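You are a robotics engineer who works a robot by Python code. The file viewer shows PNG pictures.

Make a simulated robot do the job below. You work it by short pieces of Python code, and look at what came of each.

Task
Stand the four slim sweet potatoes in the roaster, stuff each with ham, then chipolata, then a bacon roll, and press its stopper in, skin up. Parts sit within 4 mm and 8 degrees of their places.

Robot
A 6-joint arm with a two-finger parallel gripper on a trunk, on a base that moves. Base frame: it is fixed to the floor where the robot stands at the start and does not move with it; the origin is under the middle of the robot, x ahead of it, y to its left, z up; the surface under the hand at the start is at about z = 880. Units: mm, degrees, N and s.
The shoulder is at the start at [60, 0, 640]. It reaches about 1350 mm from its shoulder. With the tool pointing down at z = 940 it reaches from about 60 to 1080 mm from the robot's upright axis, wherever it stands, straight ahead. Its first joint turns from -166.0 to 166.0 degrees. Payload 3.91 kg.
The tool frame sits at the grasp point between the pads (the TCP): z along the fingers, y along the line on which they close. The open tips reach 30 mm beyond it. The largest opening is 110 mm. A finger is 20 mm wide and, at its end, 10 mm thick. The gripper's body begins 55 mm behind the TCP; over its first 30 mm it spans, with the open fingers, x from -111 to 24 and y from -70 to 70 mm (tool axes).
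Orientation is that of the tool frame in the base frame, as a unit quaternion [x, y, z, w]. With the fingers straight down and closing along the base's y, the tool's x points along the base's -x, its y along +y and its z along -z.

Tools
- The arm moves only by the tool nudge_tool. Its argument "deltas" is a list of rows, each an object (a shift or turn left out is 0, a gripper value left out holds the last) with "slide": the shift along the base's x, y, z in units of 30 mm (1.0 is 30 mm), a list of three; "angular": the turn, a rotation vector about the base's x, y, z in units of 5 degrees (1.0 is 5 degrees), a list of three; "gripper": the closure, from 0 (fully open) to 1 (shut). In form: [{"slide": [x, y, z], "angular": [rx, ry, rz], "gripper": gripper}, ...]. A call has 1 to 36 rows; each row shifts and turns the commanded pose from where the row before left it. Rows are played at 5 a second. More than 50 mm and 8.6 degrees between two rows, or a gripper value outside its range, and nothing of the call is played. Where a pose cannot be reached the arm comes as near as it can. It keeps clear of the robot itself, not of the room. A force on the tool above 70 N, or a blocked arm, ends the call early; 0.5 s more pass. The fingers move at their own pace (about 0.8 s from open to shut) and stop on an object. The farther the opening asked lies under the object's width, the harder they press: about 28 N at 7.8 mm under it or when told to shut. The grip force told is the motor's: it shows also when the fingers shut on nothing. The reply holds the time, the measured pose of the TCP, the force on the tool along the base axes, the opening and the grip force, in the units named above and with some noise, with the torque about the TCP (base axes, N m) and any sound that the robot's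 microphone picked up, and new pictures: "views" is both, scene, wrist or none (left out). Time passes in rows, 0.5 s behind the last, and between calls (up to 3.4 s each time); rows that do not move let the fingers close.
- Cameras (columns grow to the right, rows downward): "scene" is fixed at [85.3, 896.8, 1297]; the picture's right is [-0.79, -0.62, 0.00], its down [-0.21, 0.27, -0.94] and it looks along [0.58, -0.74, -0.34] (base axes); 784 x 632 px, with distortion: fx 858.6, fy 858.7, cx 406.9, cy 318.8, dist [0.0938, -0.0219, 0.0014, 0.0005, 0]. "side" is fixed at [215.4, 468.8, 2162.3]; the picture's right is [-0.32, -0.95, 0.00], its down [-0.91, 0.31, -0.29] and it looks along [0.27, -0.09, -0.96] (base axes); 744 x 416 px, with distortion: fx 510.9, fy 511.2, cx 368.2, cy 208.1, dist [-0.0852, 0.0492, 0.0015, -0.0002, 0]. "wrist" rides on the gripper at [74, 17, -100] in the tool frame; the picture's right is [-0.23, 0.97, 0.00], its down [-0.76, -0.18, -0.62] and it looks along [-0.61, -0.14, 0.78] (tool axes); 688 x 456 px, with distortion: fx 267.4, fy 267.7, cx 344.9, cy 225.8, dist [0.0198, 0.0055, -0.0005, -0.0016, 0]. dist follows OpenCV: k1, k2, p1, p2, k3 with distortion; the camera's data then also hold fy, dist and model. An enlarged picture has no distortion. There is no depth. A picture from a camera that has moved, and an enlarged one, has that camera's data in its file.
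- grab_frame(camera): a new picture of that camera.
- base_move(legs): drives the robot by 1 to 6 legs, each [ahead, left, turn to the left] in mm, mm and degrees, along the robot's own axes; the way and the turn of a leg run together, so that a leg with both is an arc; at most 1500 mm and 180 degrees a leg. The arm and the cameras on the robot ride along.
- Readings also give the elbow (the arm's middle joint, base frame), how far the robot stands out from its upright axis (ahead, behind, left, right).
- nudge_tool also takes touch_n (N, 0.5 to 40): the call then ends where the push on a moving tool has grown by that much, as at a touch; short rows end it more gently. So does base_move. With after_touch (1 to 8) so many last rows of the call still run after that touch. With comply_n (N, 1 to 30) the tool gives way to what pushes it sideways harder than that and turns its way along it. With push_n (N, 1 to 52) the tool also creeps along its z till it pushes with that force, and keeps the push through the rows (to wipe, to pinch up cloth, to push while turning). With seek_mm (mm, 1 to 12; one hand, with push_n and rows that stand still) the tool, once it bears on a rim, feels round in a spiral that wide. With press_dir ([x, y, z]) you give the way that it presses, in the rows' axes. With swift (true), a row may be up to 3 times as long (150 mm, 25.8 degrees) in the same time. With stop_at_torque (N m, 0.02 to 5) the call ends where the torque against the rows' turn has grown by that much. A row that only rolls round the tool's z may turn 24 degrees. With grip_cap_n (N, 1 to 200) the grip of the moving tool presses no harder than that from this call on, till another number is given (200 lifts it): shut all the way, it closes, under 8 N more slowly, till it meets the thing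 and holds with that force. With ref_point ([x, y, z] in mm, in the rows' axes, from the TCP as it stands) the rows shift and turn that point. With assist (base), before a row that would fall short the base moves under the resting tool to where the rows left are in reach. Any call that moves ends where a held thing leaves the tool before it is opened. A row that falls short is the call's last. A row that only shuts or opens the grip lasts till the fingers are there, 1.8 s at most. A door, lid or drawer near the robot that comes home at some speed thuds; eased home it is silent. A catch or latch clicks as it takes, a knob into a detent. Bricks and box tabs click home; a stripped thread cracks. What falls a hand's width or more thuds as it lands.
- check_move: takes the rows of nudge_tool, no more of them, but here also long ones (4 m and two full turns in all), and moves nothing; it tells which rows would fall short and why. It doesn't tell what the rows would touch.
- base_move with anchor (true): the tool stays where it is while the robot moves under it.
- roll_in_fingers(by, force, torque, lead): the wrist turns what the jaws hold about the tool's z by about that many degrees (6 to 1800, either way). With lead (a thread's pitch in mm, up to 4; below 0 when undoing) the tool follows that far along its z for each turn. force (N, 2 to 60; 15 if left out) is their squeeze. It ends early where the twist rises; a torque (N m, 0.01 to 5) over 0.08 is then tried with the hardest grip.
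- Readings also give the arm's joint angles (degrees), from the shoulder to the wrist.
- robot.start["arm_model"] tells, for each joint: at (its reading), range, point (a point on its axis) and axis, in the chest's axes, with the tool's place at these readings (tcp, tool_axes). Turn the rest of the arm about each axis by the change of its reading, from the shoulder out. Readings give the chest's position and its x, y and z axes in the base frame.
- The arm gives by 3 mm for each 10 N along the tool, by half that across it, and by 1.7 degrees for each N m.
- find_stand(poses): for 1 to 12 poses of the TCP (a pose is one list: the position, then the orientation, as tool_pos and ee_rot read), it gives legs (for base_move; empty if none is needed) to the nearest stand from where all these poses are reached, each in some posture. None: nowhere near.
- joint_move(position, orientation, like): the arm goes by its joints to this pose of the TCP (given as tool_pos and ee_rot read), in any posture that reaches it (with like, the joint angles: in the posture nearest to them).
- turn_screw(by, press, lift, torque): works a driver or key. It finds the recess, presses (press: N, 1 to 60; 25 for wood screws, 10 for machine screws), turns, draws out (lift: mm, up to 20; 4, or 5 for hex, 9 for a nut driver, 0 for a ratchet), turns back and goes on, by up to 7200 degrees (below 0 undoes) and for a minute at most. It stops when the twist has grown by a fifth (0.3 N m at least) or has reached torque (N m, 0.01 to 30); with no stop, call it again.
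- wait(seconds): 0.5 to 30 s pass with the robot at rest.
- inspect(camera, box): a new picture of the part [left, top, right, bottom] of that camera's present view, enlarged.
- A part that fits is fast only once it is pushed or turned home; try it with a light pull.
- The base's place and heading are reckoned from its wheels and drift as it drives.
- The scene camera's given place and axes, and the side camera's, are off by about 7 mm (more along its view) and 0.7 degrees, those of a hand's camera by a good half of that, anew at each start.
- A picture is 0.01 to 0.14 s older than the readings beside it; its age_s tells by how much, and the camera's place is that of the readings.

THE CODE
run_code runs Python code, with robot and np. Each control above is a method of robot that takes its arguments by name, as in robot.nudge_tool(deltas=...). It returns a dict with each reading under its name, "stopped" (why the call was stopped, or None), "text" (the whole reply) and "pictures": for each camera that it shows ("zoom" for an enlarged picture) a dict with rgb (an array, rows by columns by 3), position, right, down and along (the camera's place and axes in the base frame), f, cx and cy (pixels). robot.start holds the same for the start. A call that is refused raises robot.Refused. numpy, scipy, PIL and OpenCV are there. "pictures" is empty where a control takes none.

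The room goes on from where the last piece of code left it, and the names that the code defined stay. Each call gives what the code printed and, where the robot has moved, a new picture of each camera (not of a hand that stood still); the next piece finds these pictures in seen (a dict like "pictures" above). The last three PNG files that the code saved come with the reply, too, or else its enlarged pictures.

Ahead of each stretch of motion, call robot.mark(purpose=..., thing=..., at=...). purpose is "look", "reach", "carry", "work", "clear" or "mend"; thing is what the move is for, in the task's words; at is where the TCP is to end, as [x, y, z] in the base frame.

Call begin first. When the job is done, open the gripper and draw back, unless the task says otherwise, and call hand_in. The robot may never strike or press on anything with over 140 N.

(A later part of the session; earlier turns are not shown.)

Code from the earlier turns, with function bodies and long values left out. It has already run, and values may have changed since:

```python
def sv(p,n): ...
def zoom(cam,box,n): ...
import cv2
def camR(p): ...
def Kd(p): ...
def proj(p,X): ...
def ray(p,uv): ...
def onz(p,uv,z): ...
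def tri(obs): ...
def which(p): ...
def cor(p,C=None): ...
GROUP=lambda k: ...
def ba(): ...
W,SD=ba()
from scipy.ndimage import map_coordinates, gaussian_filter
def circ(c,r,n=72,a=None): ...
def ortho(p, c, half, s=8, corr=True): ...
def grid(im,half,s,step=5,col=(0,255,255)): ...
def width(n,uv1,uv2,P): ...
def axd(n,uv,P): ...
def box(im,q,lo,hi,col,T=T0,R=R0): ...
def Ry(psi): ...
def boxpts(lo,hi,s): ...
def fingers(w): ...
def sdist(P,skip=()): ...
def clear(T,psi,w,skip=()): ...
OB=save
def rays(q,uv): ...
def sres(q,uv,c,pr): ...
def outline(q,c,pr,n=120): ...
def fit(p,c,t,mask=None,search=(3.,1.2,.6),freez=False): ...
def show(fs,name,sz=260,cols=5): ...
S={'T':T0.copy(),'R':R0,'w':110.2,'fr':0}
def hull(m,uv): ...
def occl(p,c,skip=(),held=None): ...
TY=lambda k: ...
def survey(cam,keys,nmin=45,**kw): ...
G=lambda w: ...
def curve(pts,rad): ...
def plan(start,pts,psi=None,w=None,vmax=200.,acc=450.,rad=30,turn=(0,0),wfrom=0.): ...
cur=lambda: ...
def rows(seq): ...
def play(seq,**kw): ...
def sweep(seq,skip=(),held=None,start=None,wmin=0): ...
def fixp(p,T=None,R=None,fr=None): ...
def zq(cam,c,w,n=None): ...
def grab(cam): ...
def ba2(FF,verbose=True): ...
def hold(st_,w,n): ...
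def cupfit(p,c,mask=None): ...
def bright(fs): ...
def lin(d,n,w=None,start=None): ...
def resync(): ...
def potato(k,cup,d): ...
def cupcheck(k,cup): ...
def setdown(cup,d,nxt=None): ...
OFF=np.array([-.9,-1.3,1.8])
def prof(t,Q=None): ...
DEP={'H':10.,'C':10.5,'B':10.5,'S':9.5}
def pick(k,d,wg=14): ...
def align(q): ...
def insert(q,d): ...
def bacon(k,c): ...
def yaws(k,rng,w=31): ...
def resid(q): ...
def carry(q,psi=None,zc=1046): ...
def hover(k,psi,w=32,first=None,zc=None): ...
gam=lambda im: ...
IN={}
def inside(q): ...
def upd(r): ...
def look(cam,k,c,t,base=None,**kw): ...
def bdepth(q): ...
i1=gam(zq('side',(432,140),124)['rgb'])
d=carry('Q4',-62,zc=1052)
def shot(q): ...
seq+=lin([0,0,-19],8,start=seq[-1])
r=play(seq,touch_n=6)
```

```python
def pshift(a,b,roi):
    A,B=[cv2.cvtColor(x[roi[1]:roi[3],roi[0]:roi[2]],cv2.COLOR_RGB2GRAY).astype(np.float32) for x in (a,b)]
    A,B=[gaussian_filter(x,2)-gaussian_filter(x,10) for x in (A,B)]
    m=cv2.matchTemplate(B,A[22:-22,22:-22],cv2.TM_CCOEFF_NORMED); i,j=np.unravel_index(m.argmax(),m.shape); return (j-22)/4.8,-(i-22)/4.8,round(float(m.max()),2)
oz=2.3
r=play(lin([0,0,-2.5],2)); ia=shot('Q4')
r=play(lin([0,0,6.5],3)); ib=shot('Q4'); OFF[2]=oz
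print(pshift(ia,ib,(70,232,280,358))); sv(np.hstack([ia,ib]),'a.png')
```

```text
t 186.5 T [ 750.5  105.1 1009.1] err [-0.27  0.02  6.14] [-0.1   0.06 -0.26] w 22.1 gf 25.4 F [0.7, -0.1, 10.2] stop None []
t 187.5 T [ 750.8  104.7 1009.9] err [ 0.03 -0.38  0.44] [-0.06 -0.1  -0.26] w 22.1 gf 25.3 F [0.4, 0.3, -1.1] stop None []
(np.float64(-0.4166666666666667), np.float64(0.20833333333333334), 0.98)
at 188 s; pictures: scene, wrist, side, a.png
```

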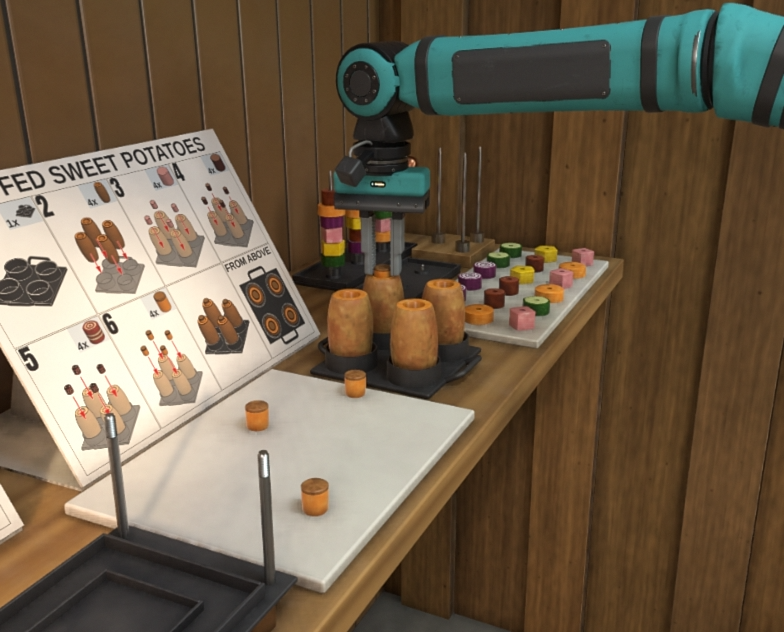

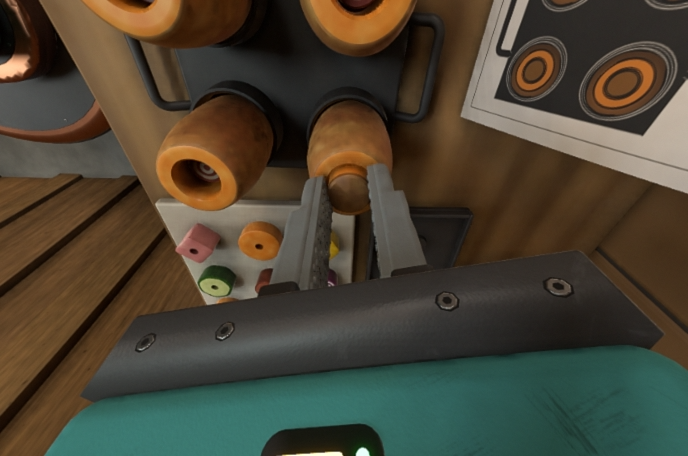

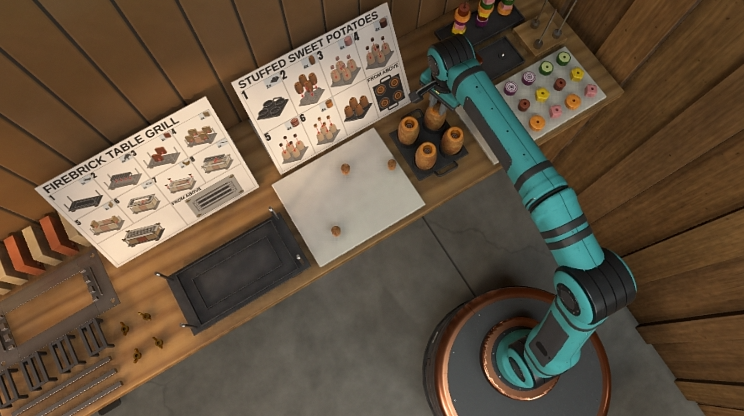

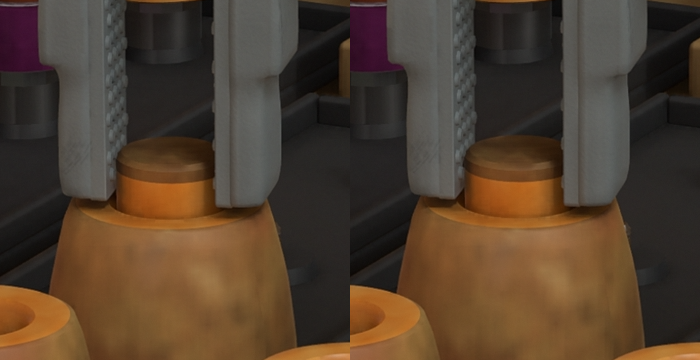

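```python
r=play(lin([0,0,2.],1)); ic=shot('Q4'); OFF[2]=oz
print(pshift(ia,ic,(70,232,280,358)),pshift(ia,ic,(90,110,250,205))); sv(np.hstack([ia,ic]),'a.png')
```

```text
t 188.0 T [ 750.5  104.7 1012.8] err [-0.27 -0.38  1.34] [-0.06 -0.1  -0.26] w 22.1 gf 25.5 F [0.5, 0.5, -2.3] stop None []
(np.float64(-0.20833333333333334), np.float64(2.5), 0.96) (np.float64(-0.20833333333333334), np.float64(2.7083333333333335), 0.98)
at 188 s; pictures: scene, wrist, side, a.png
```

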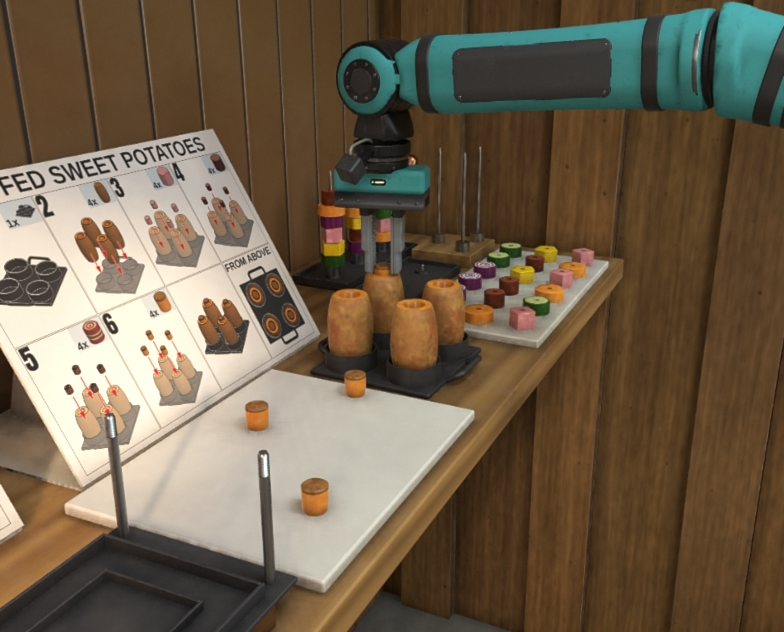

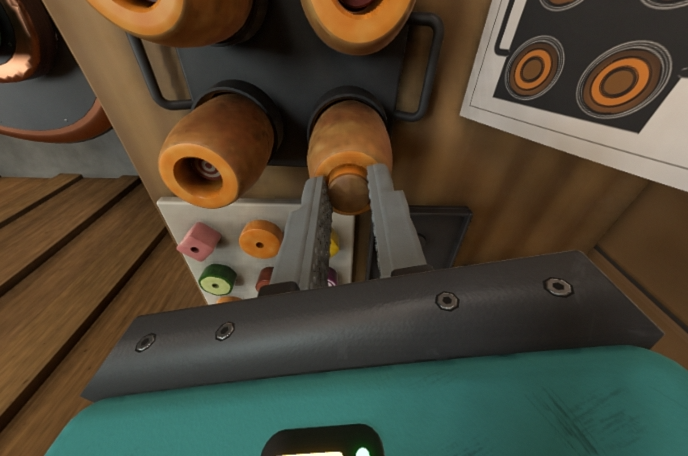

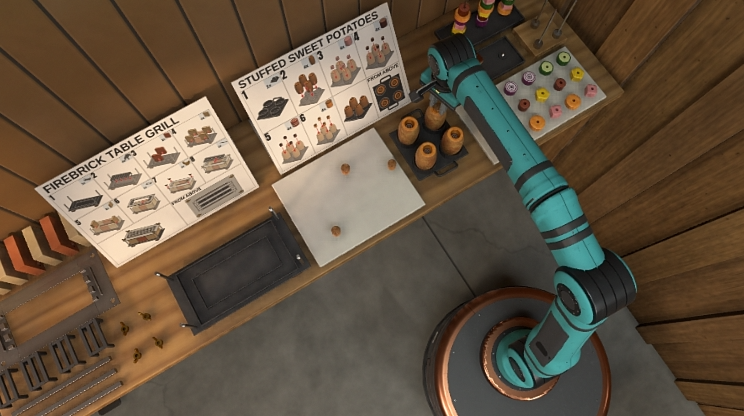

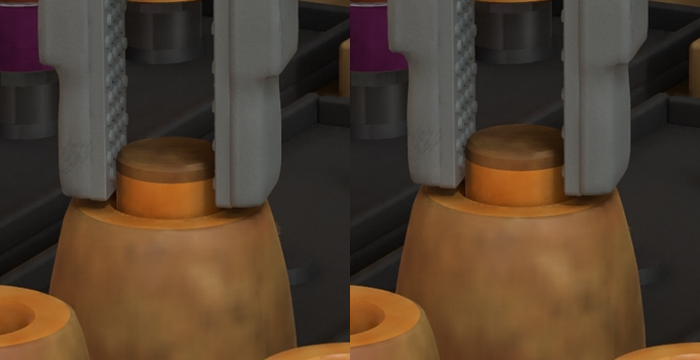

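```python
def letgo(q,dz=-4):
    oz=OFF[2]
    robot.mark(purpose='clear',thing='stopper',at=(S['T']+[0,0,dz]).tolist())
    seq=lin([0,0,dz],2); seq+=[seq[-1]]; seq+=hold(seq[-1],33,1); r=play(seq); OFF[2]=oz; S['T']=S['cT']+OFF
    OB['T'+q[1]]=[*W[q][:2],988,11.6]
    return shot(q)
i1=letgo('Q4')
d=hover('S3',-52,33,zc=1046,first=22);print(d); assert np.linalg.norm(d)<3.2
sv(np.hstack([i1,shot('Q4')]),'c.png')
pick('S3',d*.6,wg=12.5)
d=carry('Q2',-45,zc=1054);print(d)
```

```text
t 189.1 T [ 751.4  104.1 1009.7] err [ 0.63 -0.98  2.24] [-0.16 -0.04  0.25] w 32.8 gf 0.1 F [0.4, 0.4, -0.4] stop None []
990 12 [(12.4, 'S3'), (45.0, 'card'), (1000000000.0, None)]
t 192.0 T [691.9 377.  961.2] err [-0.64  0.87  2.61] [-0.1   0.05 -0.21] w 32.8 gf 0.1 F [0.7, 0.1, -1.0] stop None []
S3 seen-map [-0.14 -0.08  0.  ] 120 0.08
[-0.17 -0.23]
[(51.4, 'card'), (34.0, 'card'), (1000000000.0, None)]
t 193.7 T [690.9 374.8 939.1] err [-1.54 -1.19  2.63] [-0.16  0.2  -0.21] w 21.9 gf 25.2 F [0.6, -0.1, 0.5] stop None []
in hand [ 0.48 -0.01 22.05] 69 0.03696917953157412
975 15 [(41.4, 'Q1'), (59.3, 'Q3'), (26.2, 'Q1')]
t 197.1 T [ 670.4   85.1 1030.3] err [-0.25 -0.87  2.88] [-0.12  0.3  -0.03] w 21.9 gf 25.3 F [-0.7, 0.3, -0.1] stop None []
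in hand [ 0.51 -0.05 22.05] 70
hole-map [-0.08  0.5   0.  ] 123 0.08 free z [ 0.05  0.24 -0.95]
[0.31 0.64]
at 197 s; pictures: scene, wrist, side, c.png, a.png, b.png
```

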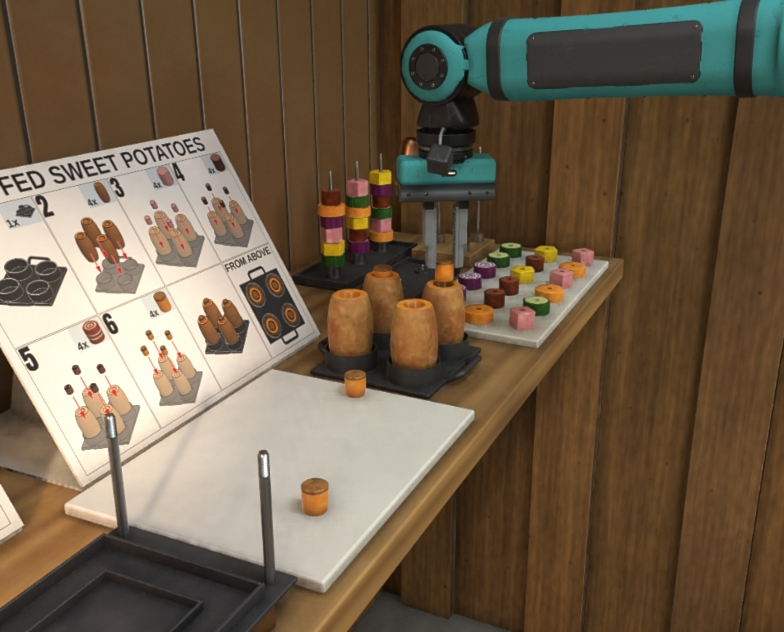

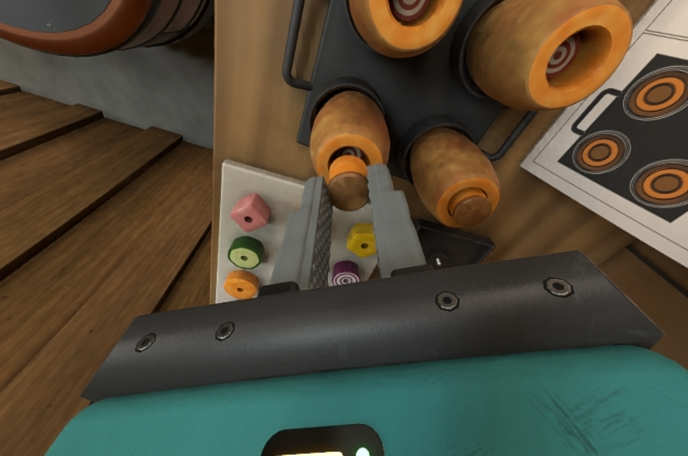

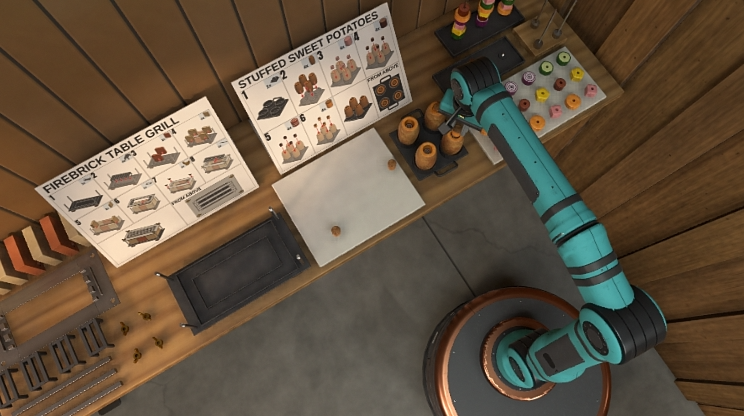

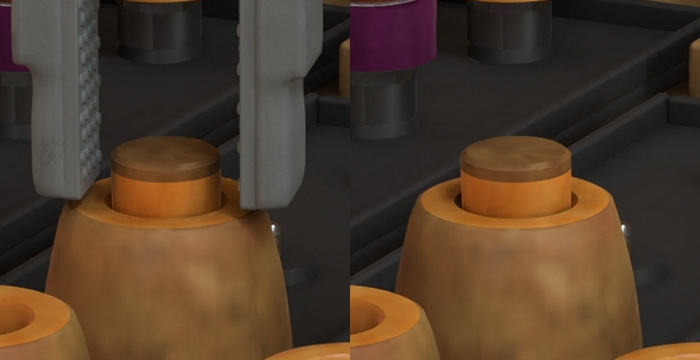

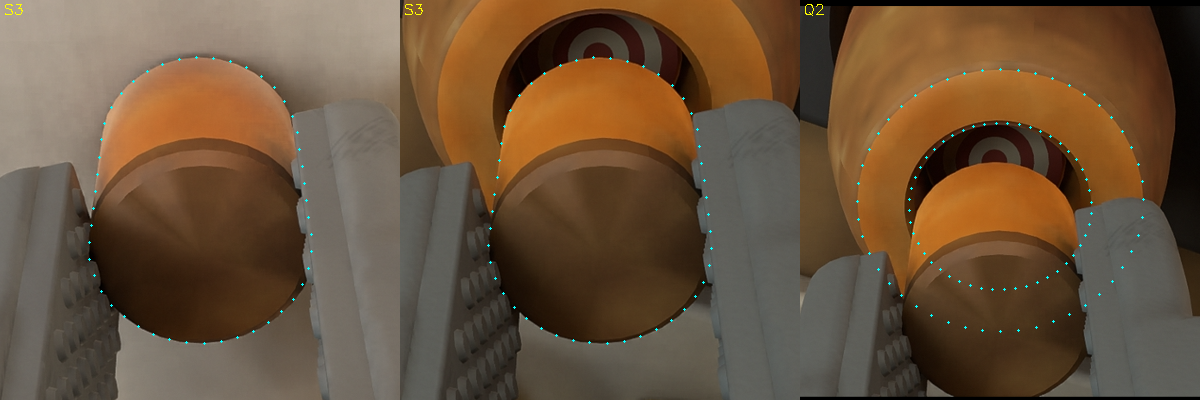

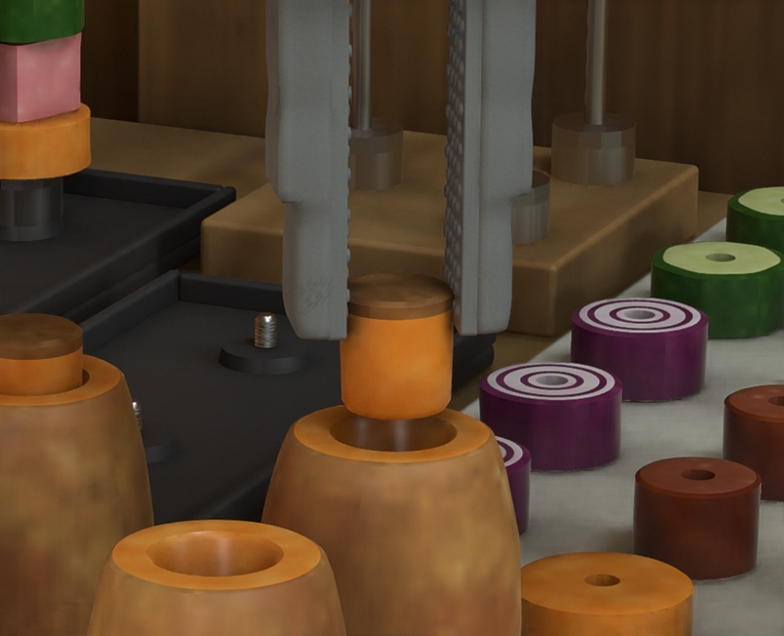

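```python
def press(q,d):
    robot.mark(purpose='work',thing='stopper',at=[*W[q][:2],1009.5]); oz=OFF[2]
    seq=lin([d[0],d[1],-3],1); seq+=lin([0,0,-17],6,start=seq[-1]); seq+=lin([0,0,-4.5],3,start=seq[-1])
    r=play(seq,touch_n=16); OFF[2]=oz; ia=shot(q); sv(ia,'a.png')
    assert 'snap' in r['text'] and not r['stopped'] and r['force'][2]>5
    r=play(lin([0,0,8.],3)); OFF[2]=oz; ib=shot(q); S['T']=S['cT']+OFF
    print('potato',pshift(ia,ib,(70,232,280,358)),'stopper',pshift(ia,ib,(90,110,250,205))); sv(np.hstack([ia,ib]),'a.png')
press('Q2',d*.7)
```

```text
t 199.2 T [ 669.3   85.  1010.4] err [-1.57 -1.42  7.48] [ 0.19  0.17 -0.18] w 21.9 gf 25.3 F [-1.5, -0.8, 10.3] stop None ['heard: snap']
t 200.4 T [ 670.7   84.2 1011.9] err [-0.17 -2.22  0.98] [-0.12  0.3  -0.03] w 21.9 gf 25.6 F [-0.6, 0.5, -2.0] stop None []
potato (np.float64(-0.4166666666666667), np.float64(0.625), 0.83) stopper (np.float64(-0.625), np.float64(2.291666666666667), 0.98)
at 200 s; pictures: scene, wrist, side, a.png
```

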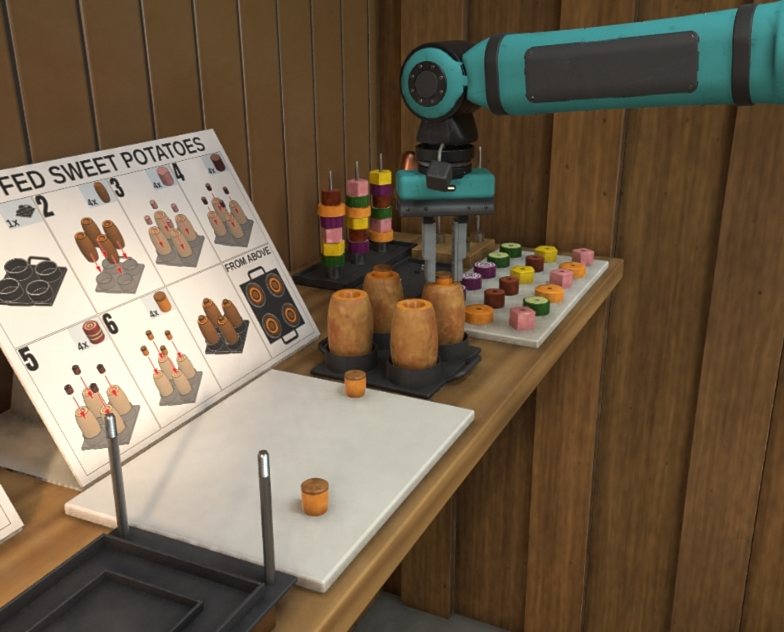

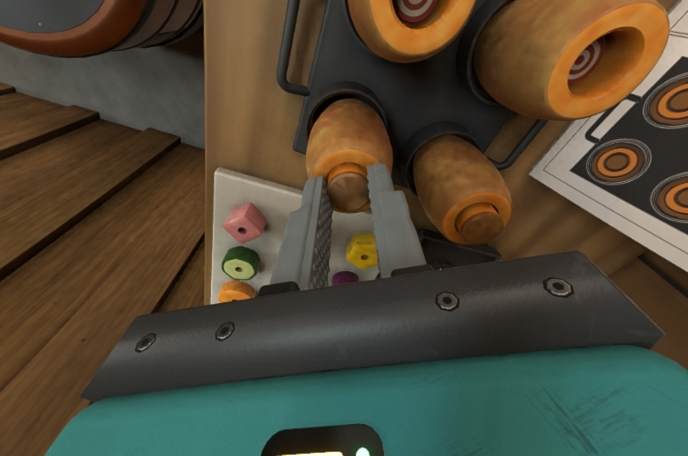

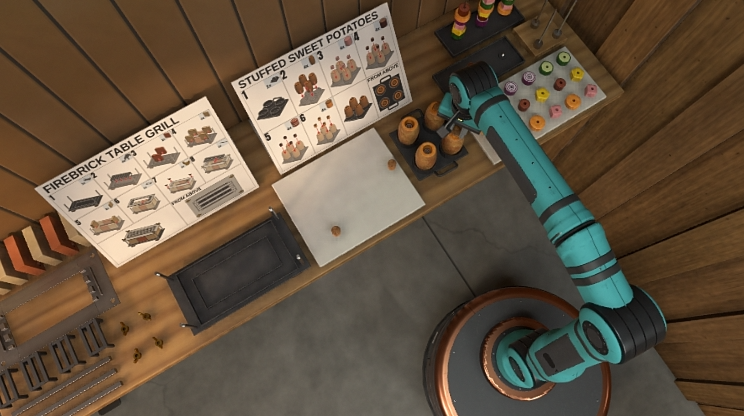

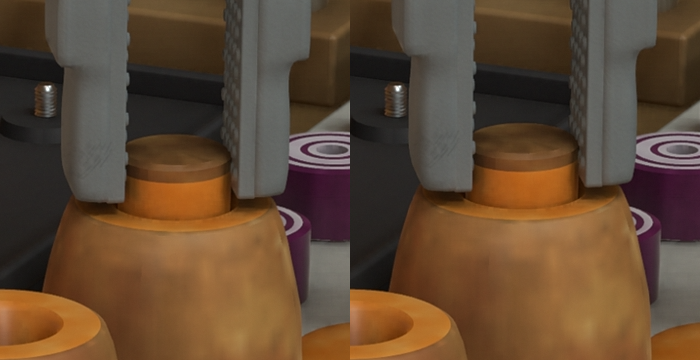

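```python
for q in '13':
    OB['T'+q]=[*W['Q'+q][:2],988,11.6]; yaws('S2',range(0,101,10),33); OB.pop('T'+q)
i1=letgo('Q2',-3.5)
d=hover('S1',-25,33,zc=1046,first=22);print(d); assert np.linalg.norm(d)<3.2
sv(np.hstack([i1,shot('Q2')]),'c.png')
pick('S1',d*.6,wg=12.5)
d=carry('Q1',0,zc=1054);print(d)
```

```text
S2 0:26/8 10:25/6 20:26/11 30:29/17 40:33/17 50:34/17 60:33/17 70:33/17 80:34/17 90:38/23 100:42/32
S2 0:26/7 10:25/10 20:26/13 30:29/12 40:33/15 50:34/15 60:33/12 70:33/13 80:34/17 90:38/23 100:42/32
t 201.8 T [ 671.3   84.1 1010.7] err [ 0.43 -2.32  3.28] [-0.12  0.3  -0.03] w 32.8 gf 0.2 F [0.6, 0.1, 0.2] stop None []
990 15 [(11.8, 'S1'), (44.9, 'post1'), (1000000000.0, None)]
t 205.1 T [538.3 446.5 960.6] err [-1.11 -2.58  2.51] [-0.06  0.25 -0.07] w 32.8 gf 0.0 F [-0.3, -0.2, -0.2] stop None []
S1 seen-map [-0.63  1.26  0.  ] 120 0.05
[-0.59  1.44]
[(83.0, 'post1'), (28.8, 'post1'), (1000000000.0, None)]
t 206.7 T [538.6 449.3 939.5] err [-0.45 -0.64  3.27] [-0.04  0.36 -0.07] w 22.0 gf 25.0 F [0.1, 0.2, 0.0] stop None []
in hand [-0.6   0.17 22.01] 69 0.029170905885592333
975 16 [(43.0, 'Q1'), (75.0, 'post1'), (27.2, 'Q1')]
t 210.3 T [ 650.1  166.  1028.9] err [-1.1  -2.33  1.73] [ 0.    0.23 -0.34] w 22.0 gf 25.3 F [0.4, -0.3, -0.3] stop None []
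in hand [-0.66  0.23 22.  ] 68
hole-map [-0.79  0.68  0.  ] 116 0.05 free z [-0.53  0.6  -0.76]
[-0.47  1.18]
at 210 s; pictures: scene, wrist, side, c.png, a.png, b.png
```

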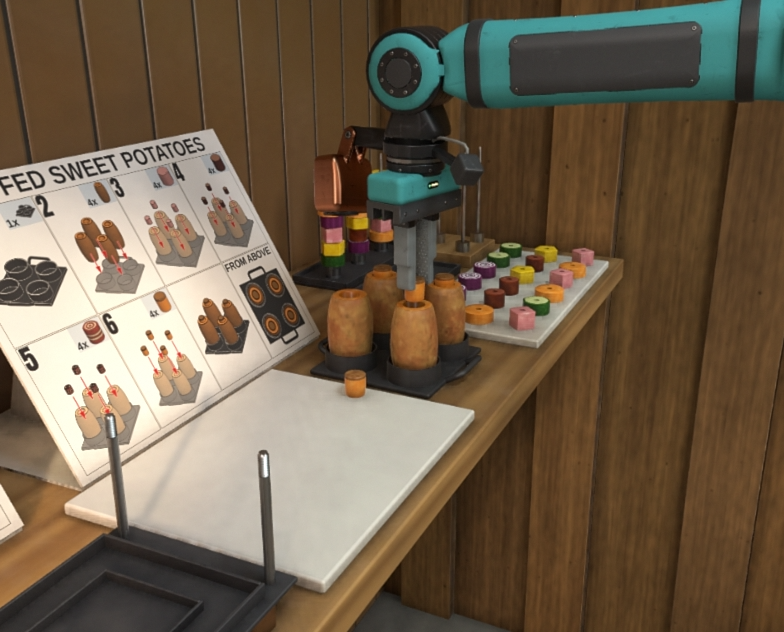

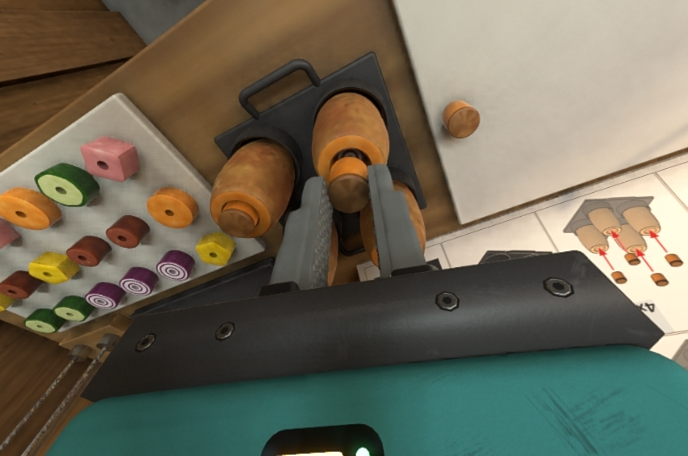

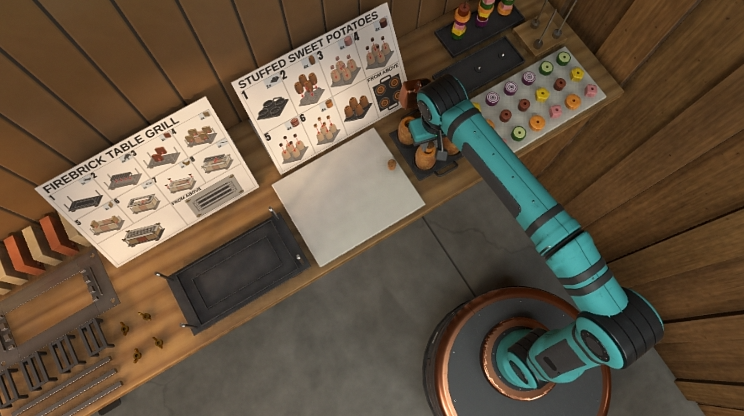

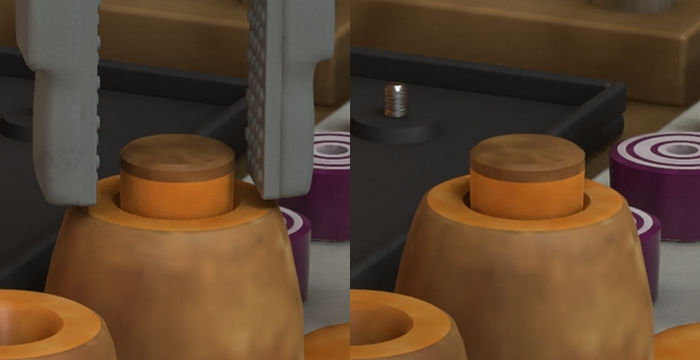

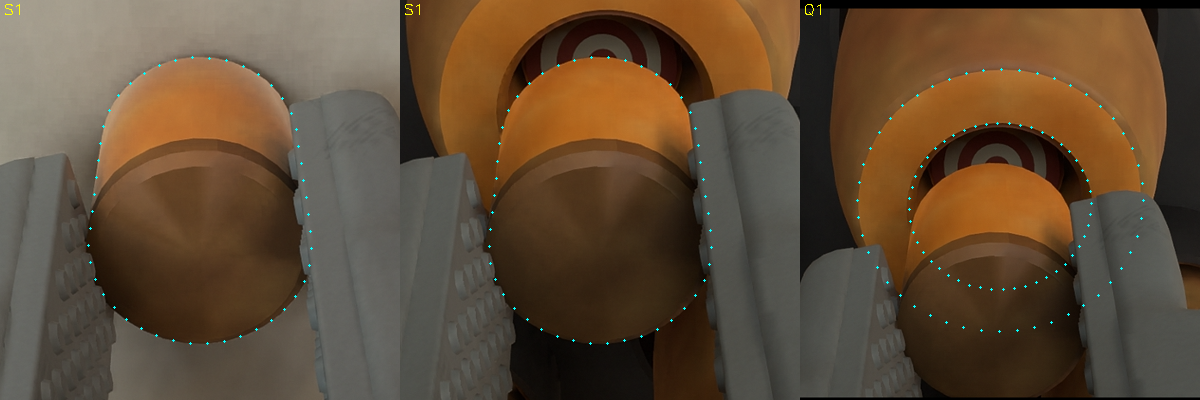

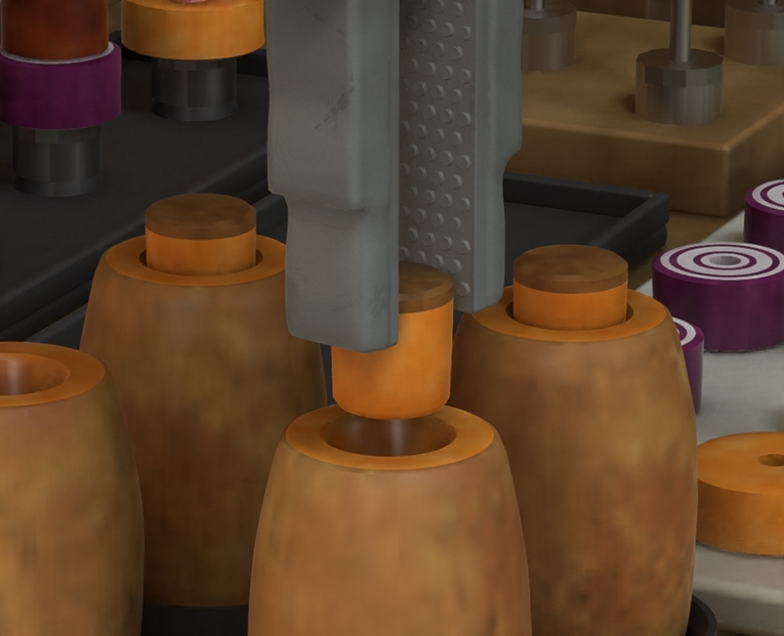

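```python
press('Q1',d*.7)
```

```text
t 212.5 T [ 650.   167.4 1010.1] err [-0.87 -1.75  7.43] [-0.11  0.11 -0.34] w 22.0 gf 25.1 F [1.5, 0.9, 12.7] stop None ['heard: snap']
t 213.7 T [ 649.7  167.9 1012. ] err [-1.17 -1.25  1.33] [ 0.    0.23 -0.34] w 22.0 gf 25.8 F [-0.6, -0.4, -2.4] stop None []
potato (np.float64(0.625), np.float64(2.0833333333333335), 0.95) stopper (np.float64(0.625), np.float64(2.0833333333333335), 0.98)
at 214 s; pictures: scene, wrist, side, a.png
```

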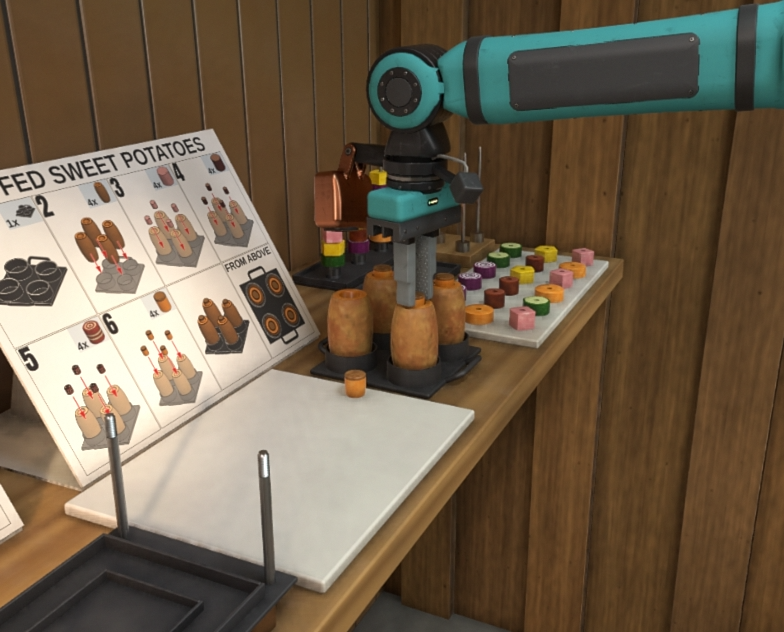

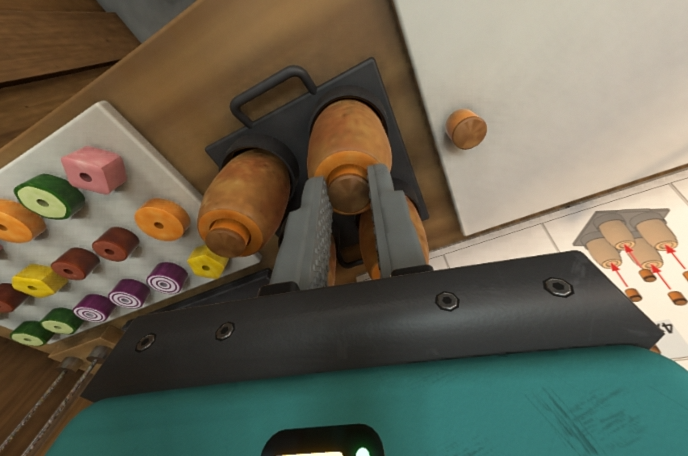

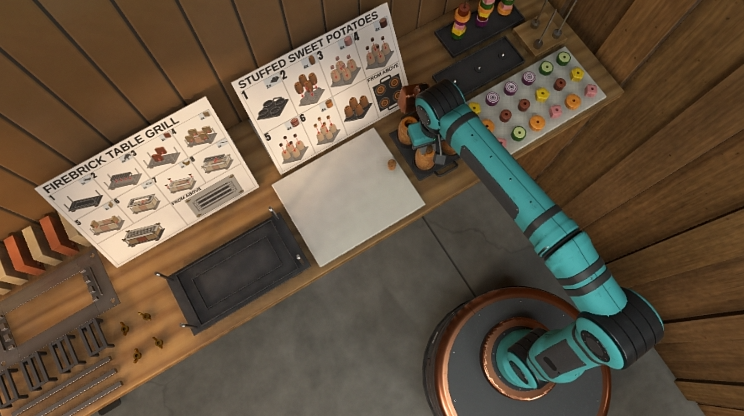

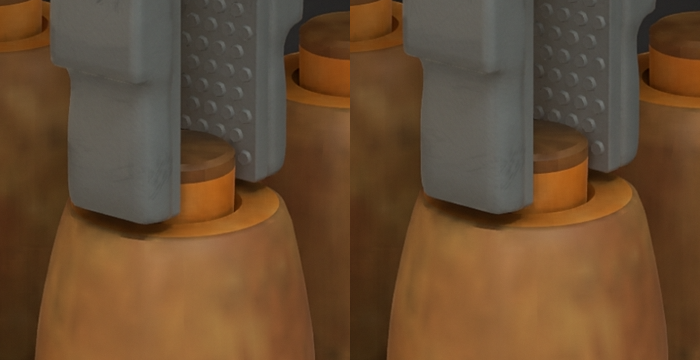

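```python
i1=letgo('Q1',-3.5)
d=hover('S2',32,33,zc=1050,first=20);print(d); assert np.linalg.norm(d)<3.2
sv(np.hstack([i1,shot('Q1')]),'c.png')
pick('S2',d*.6,wg=12.5)
d=carry('Q3',zc=1054);print(d)
```

```text
t 214.8 T [ 650.7  167.9 1008.6] err [-0.17 -1.25  1.43] [-0.11  0.23  0.23] w 33.2 gf 0.1 F [0.3, -0.1, -0.7] stop None []
1020 9 [(12.2, 'S2'), (34.9, 'T1'), (1000000000.0, None)]
t 217.0 T [665.8 255.4 962. ] err [-0.62 -0.76  3.63] [-0.11 -0.03 -0.09] w 33.2 gf 0.1 F [-0.1, 0.2, 0.2] stop None []
S2 seen-map [-0.35 -0.08  0.  ] 120 0.06
[-0.36 -0.13]
[(30.5, 'Q1'), (13.7, 'Q3'), (1000000000.0, None)]
t 218.7 T [665.5 254.9 937.3] err [-0.71 -1.18  1.38] [-0.14  0.08 -0.2 ] w 21.8 gf 24.7 F [-0.9, 0.1, 1.5] stop None []
in hand [ 0.12  0.13 21.65] 68 0.0693558548626157
1020 11 [(24.6, 'Q3'), (74.3, 'card'), (13.9, 'Q3')]
t 221.2 T [ 733.   186.6 1030.1] err [-0.57 -1.36  3.24] [-0.14  0.08 -0.2 ] w 21.8 gf 24.6 F [-0.6, 0.4, 0.5] stop None []
in hand [ 0.13  0.14 21.65] 68
hole-map [-0.55 -0.22  0.  ] 120 0.09 free z [-0.2  -0.11 -1.01]
[-0.27  0.32]
at 221 s; pictures: scene, wrist, side, c.png, a.png, b.png
```

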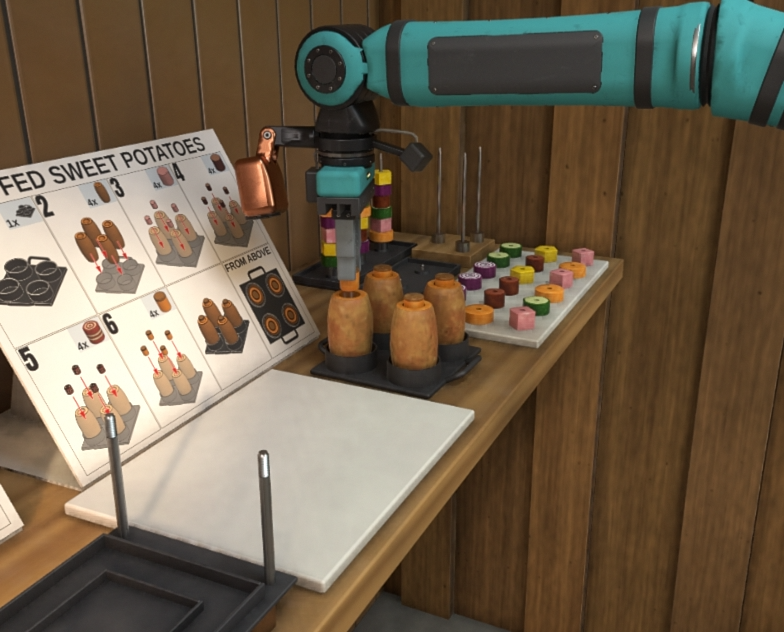

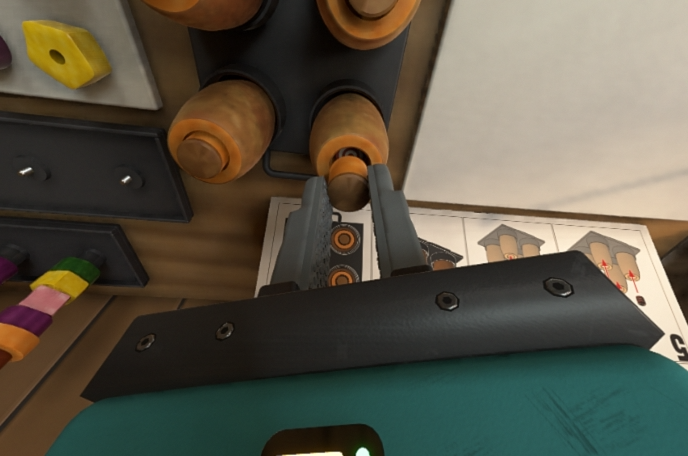

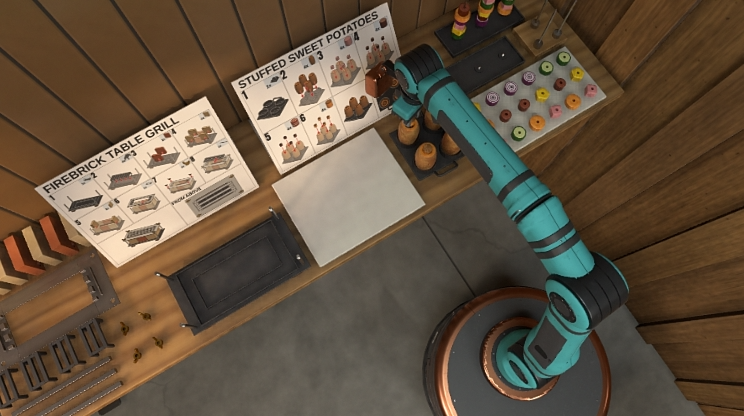

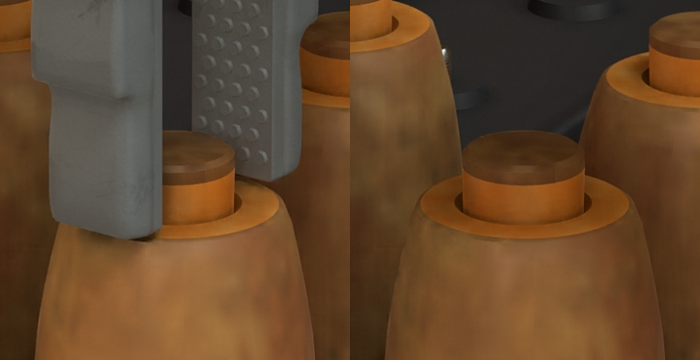

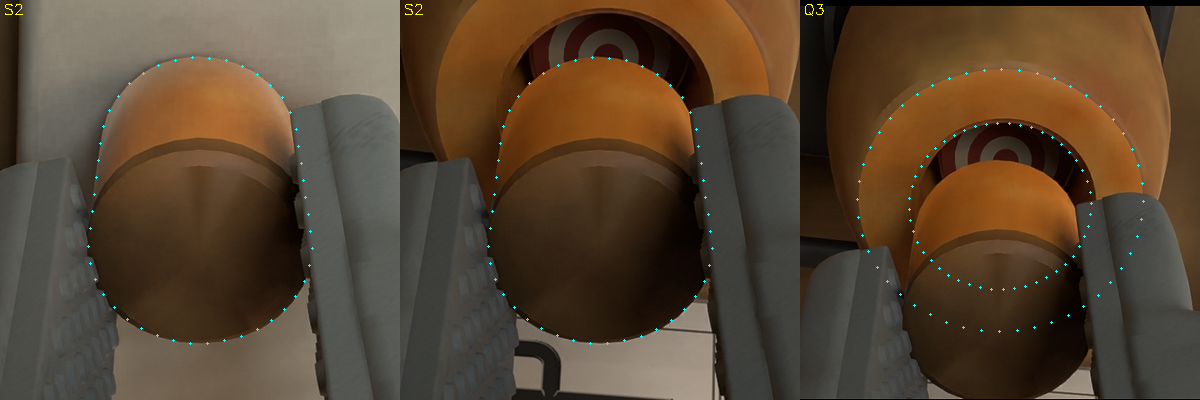

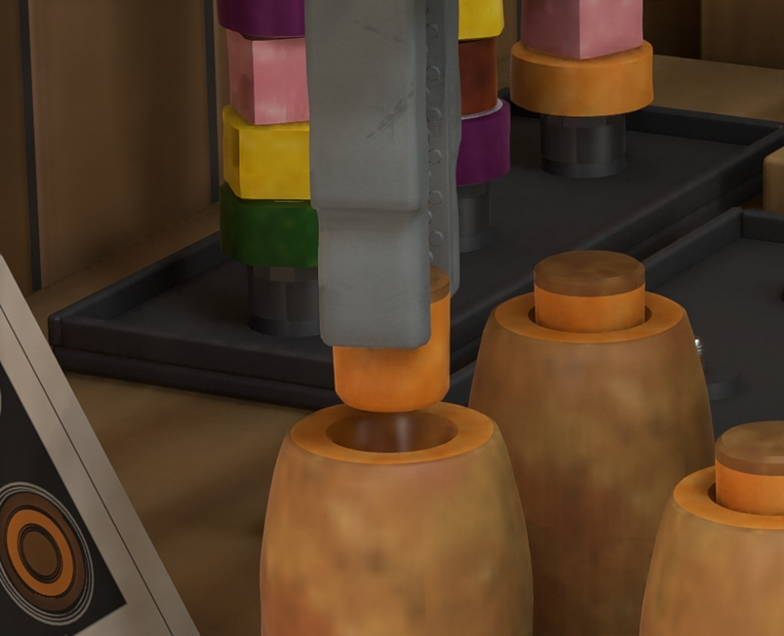

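```python
press('Q3',d*.3)
```

```text
t 223.3 T [ 732.9  185.9 1008.9] err [-0.59 -2.15  6.54] [-0.14  0.08 -0.2 ] w 21.8 gf 24.7 F [-1.5, -0.9, 6.8] stop None ['heard: snap']
t 224.3 T [ 733.4  187.3 1011.6] err [-0.09 -0.75  1.24] [-0.14  0.08 -0.2 ] w 21.8 gf 24.3 F [0.3, -0.5, -1.0] stop None []
potato (np.float64(-0.8333333333333334), np.float64(2.5), 0.96) stopper (np.float64(-1.0416666666666667), np.float64(2.291666666666667), 0.98)
at 224 s; pictures: scene, wrist, side, a.png
```

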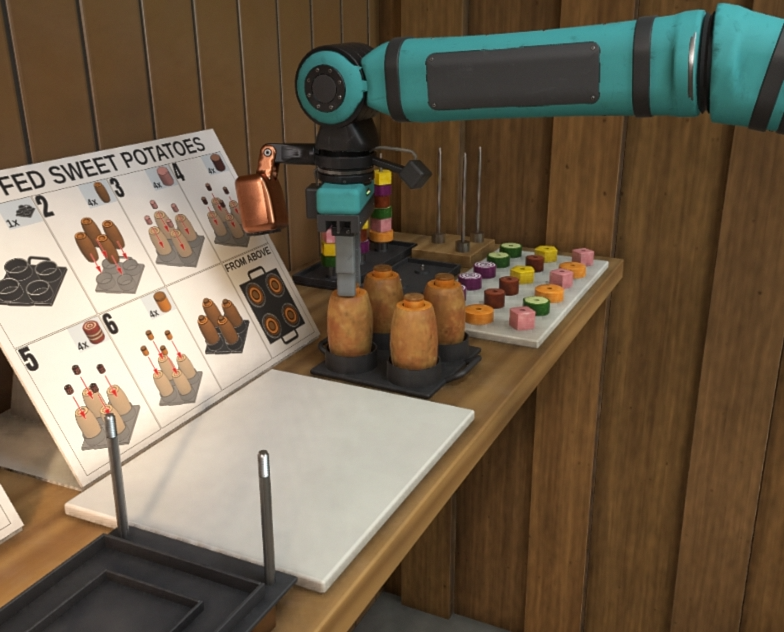

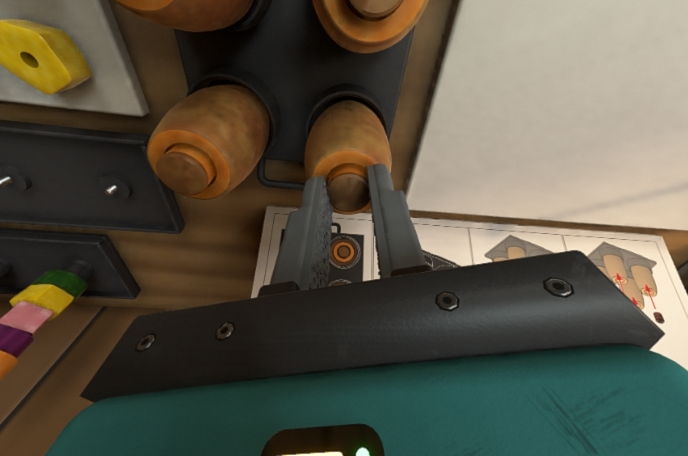

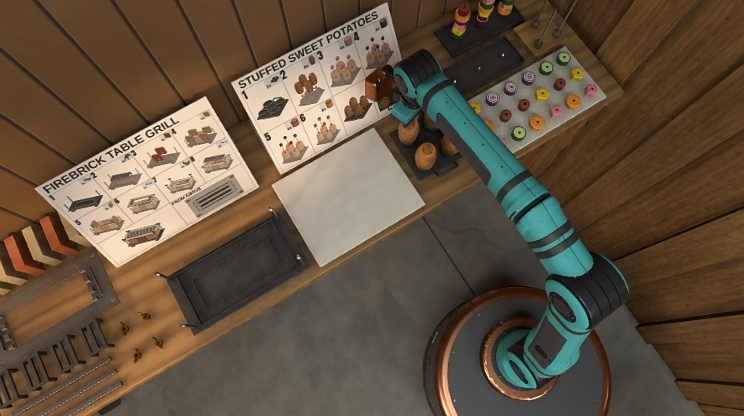

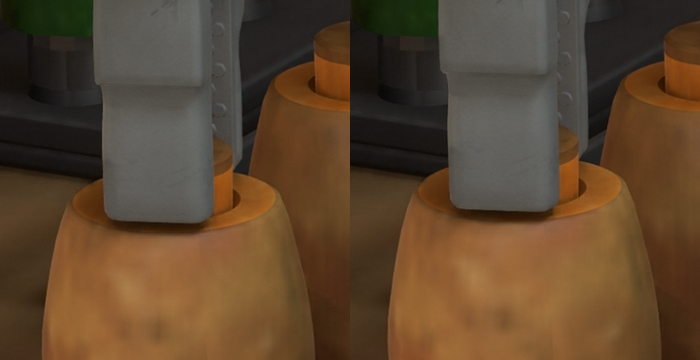

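```python
end=np.array([620,430,1125.])
robot.mark(purpose='clear',thing='stopper',at=end.tolist())
seq=lin([0,-.8,-3.8],2); seq+=[seq[-1]]; seq+=hold(seq[-1],34,2); OB['T3']=[*W['Q3'][:2],988,11.6]
s2=plan(seq[-1],[np.r_[seq[-1][0][:2],1080],end-OFF],None,110,rad=42,wfrom=40); sw=sweep(s2[2:],start=s2[1]); print(sw); assert min(s[0] for s in sw)>10
r=play(seq+s2)
def prof(t,Q=None,_p=prof): return np.array([[0,11.2],[-.8,11.5],[-3,11.5]]) if t=='k' else _p(t,Q)
out=[]
for i in '1234':
    q='Q'+i; obs=[]
    for cam in ['side','scene']:
        b=grab(cam); p=zq(cam,proj(cor(b),W[q]-[0,0,25])[0],b['rgb'].shape[1]/6); m=np.zeros(p['rgb'].shape[:2],np.uint8)
        hull(m,proj(cor(p),np.vstack([circ(W[q],14),circ(W[q]+[0,0,11],14)])))
        F=fit(p,W[q],'P',m); F['k']=q; out.append(F); obs.append((cor(p),proj(cor(p),F['c'])[0]))
        if cam=='side':
            m[:]=0; hull(m,proj(cor(p),np.vstack([circ(W[q]+[0,0,dz],r_) for dz,r_ in [(0,21),(-20,26.5),(-45,28.3),(-68,26.5)]]))); C=cupfit(p,W['R'+i],m)
    X,res=tri(obs); K=fit(p,X+[0,0,10],'k',None); o=cor(p)['position']; v=K['c']-o; t=((X-o)[:2]@v[:2])/(v[:2]@v[:2])
    print(q,X,res,'off cup (map)',(X-W['R'+i])[:2],'off cup (now)',(X-C['c'])[:2],'stopper top',o+t*v-X); out+=[K]+bright([C])
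show(out,'a.png',230,4)
sv(gam(zq('side',(430,138),165)['rgb']),'b.png'); sv(zq('scene',(398,325),200),'c.png')
```

```text
[(36.5, 'T4'), (68.8, 'card'), (1000000000.0, None)]
t 228.3 T [ 619.1  430.7 1122.3] err [-1.34 -0.69  0.24] [-0.22 -0.06 -0.2 ] w 109.5 gf 0.1 F [-0.3, -0.2, 0.1] stop None []
Q1 [650.94 168.71 977.17] [0.09 0.09] off cup (map) [-0.68  1.5 ] off cup (now) [-2.27  1.18] stopper top [ 0.17  0.14 10.57]
Q2 [670.04  84.6  977.08] [0.12 0.12] off cup (map) [ 0.44 -0.15] off cup (now) [ 1.06 -1.16] stopper top [-0.22 -0.16 10.46]
Q3 [733.5  186.25 977.15] [0.01 0.01] off cup (map) [-0.98  0.74] off cup (now) [-1.77  0.39] stopper top [ 0.    0.   10.33]
Q4 [752.62 103.7  977.17] [0.11 0.11] off cup (map) [-0.33  1.24] off cup (now) [-0.58  2.56] stopper top [-0.1  -0.08 10.38]
at 228 s; pictures: scene, wrist, side, a.png, b.png, c.png
```

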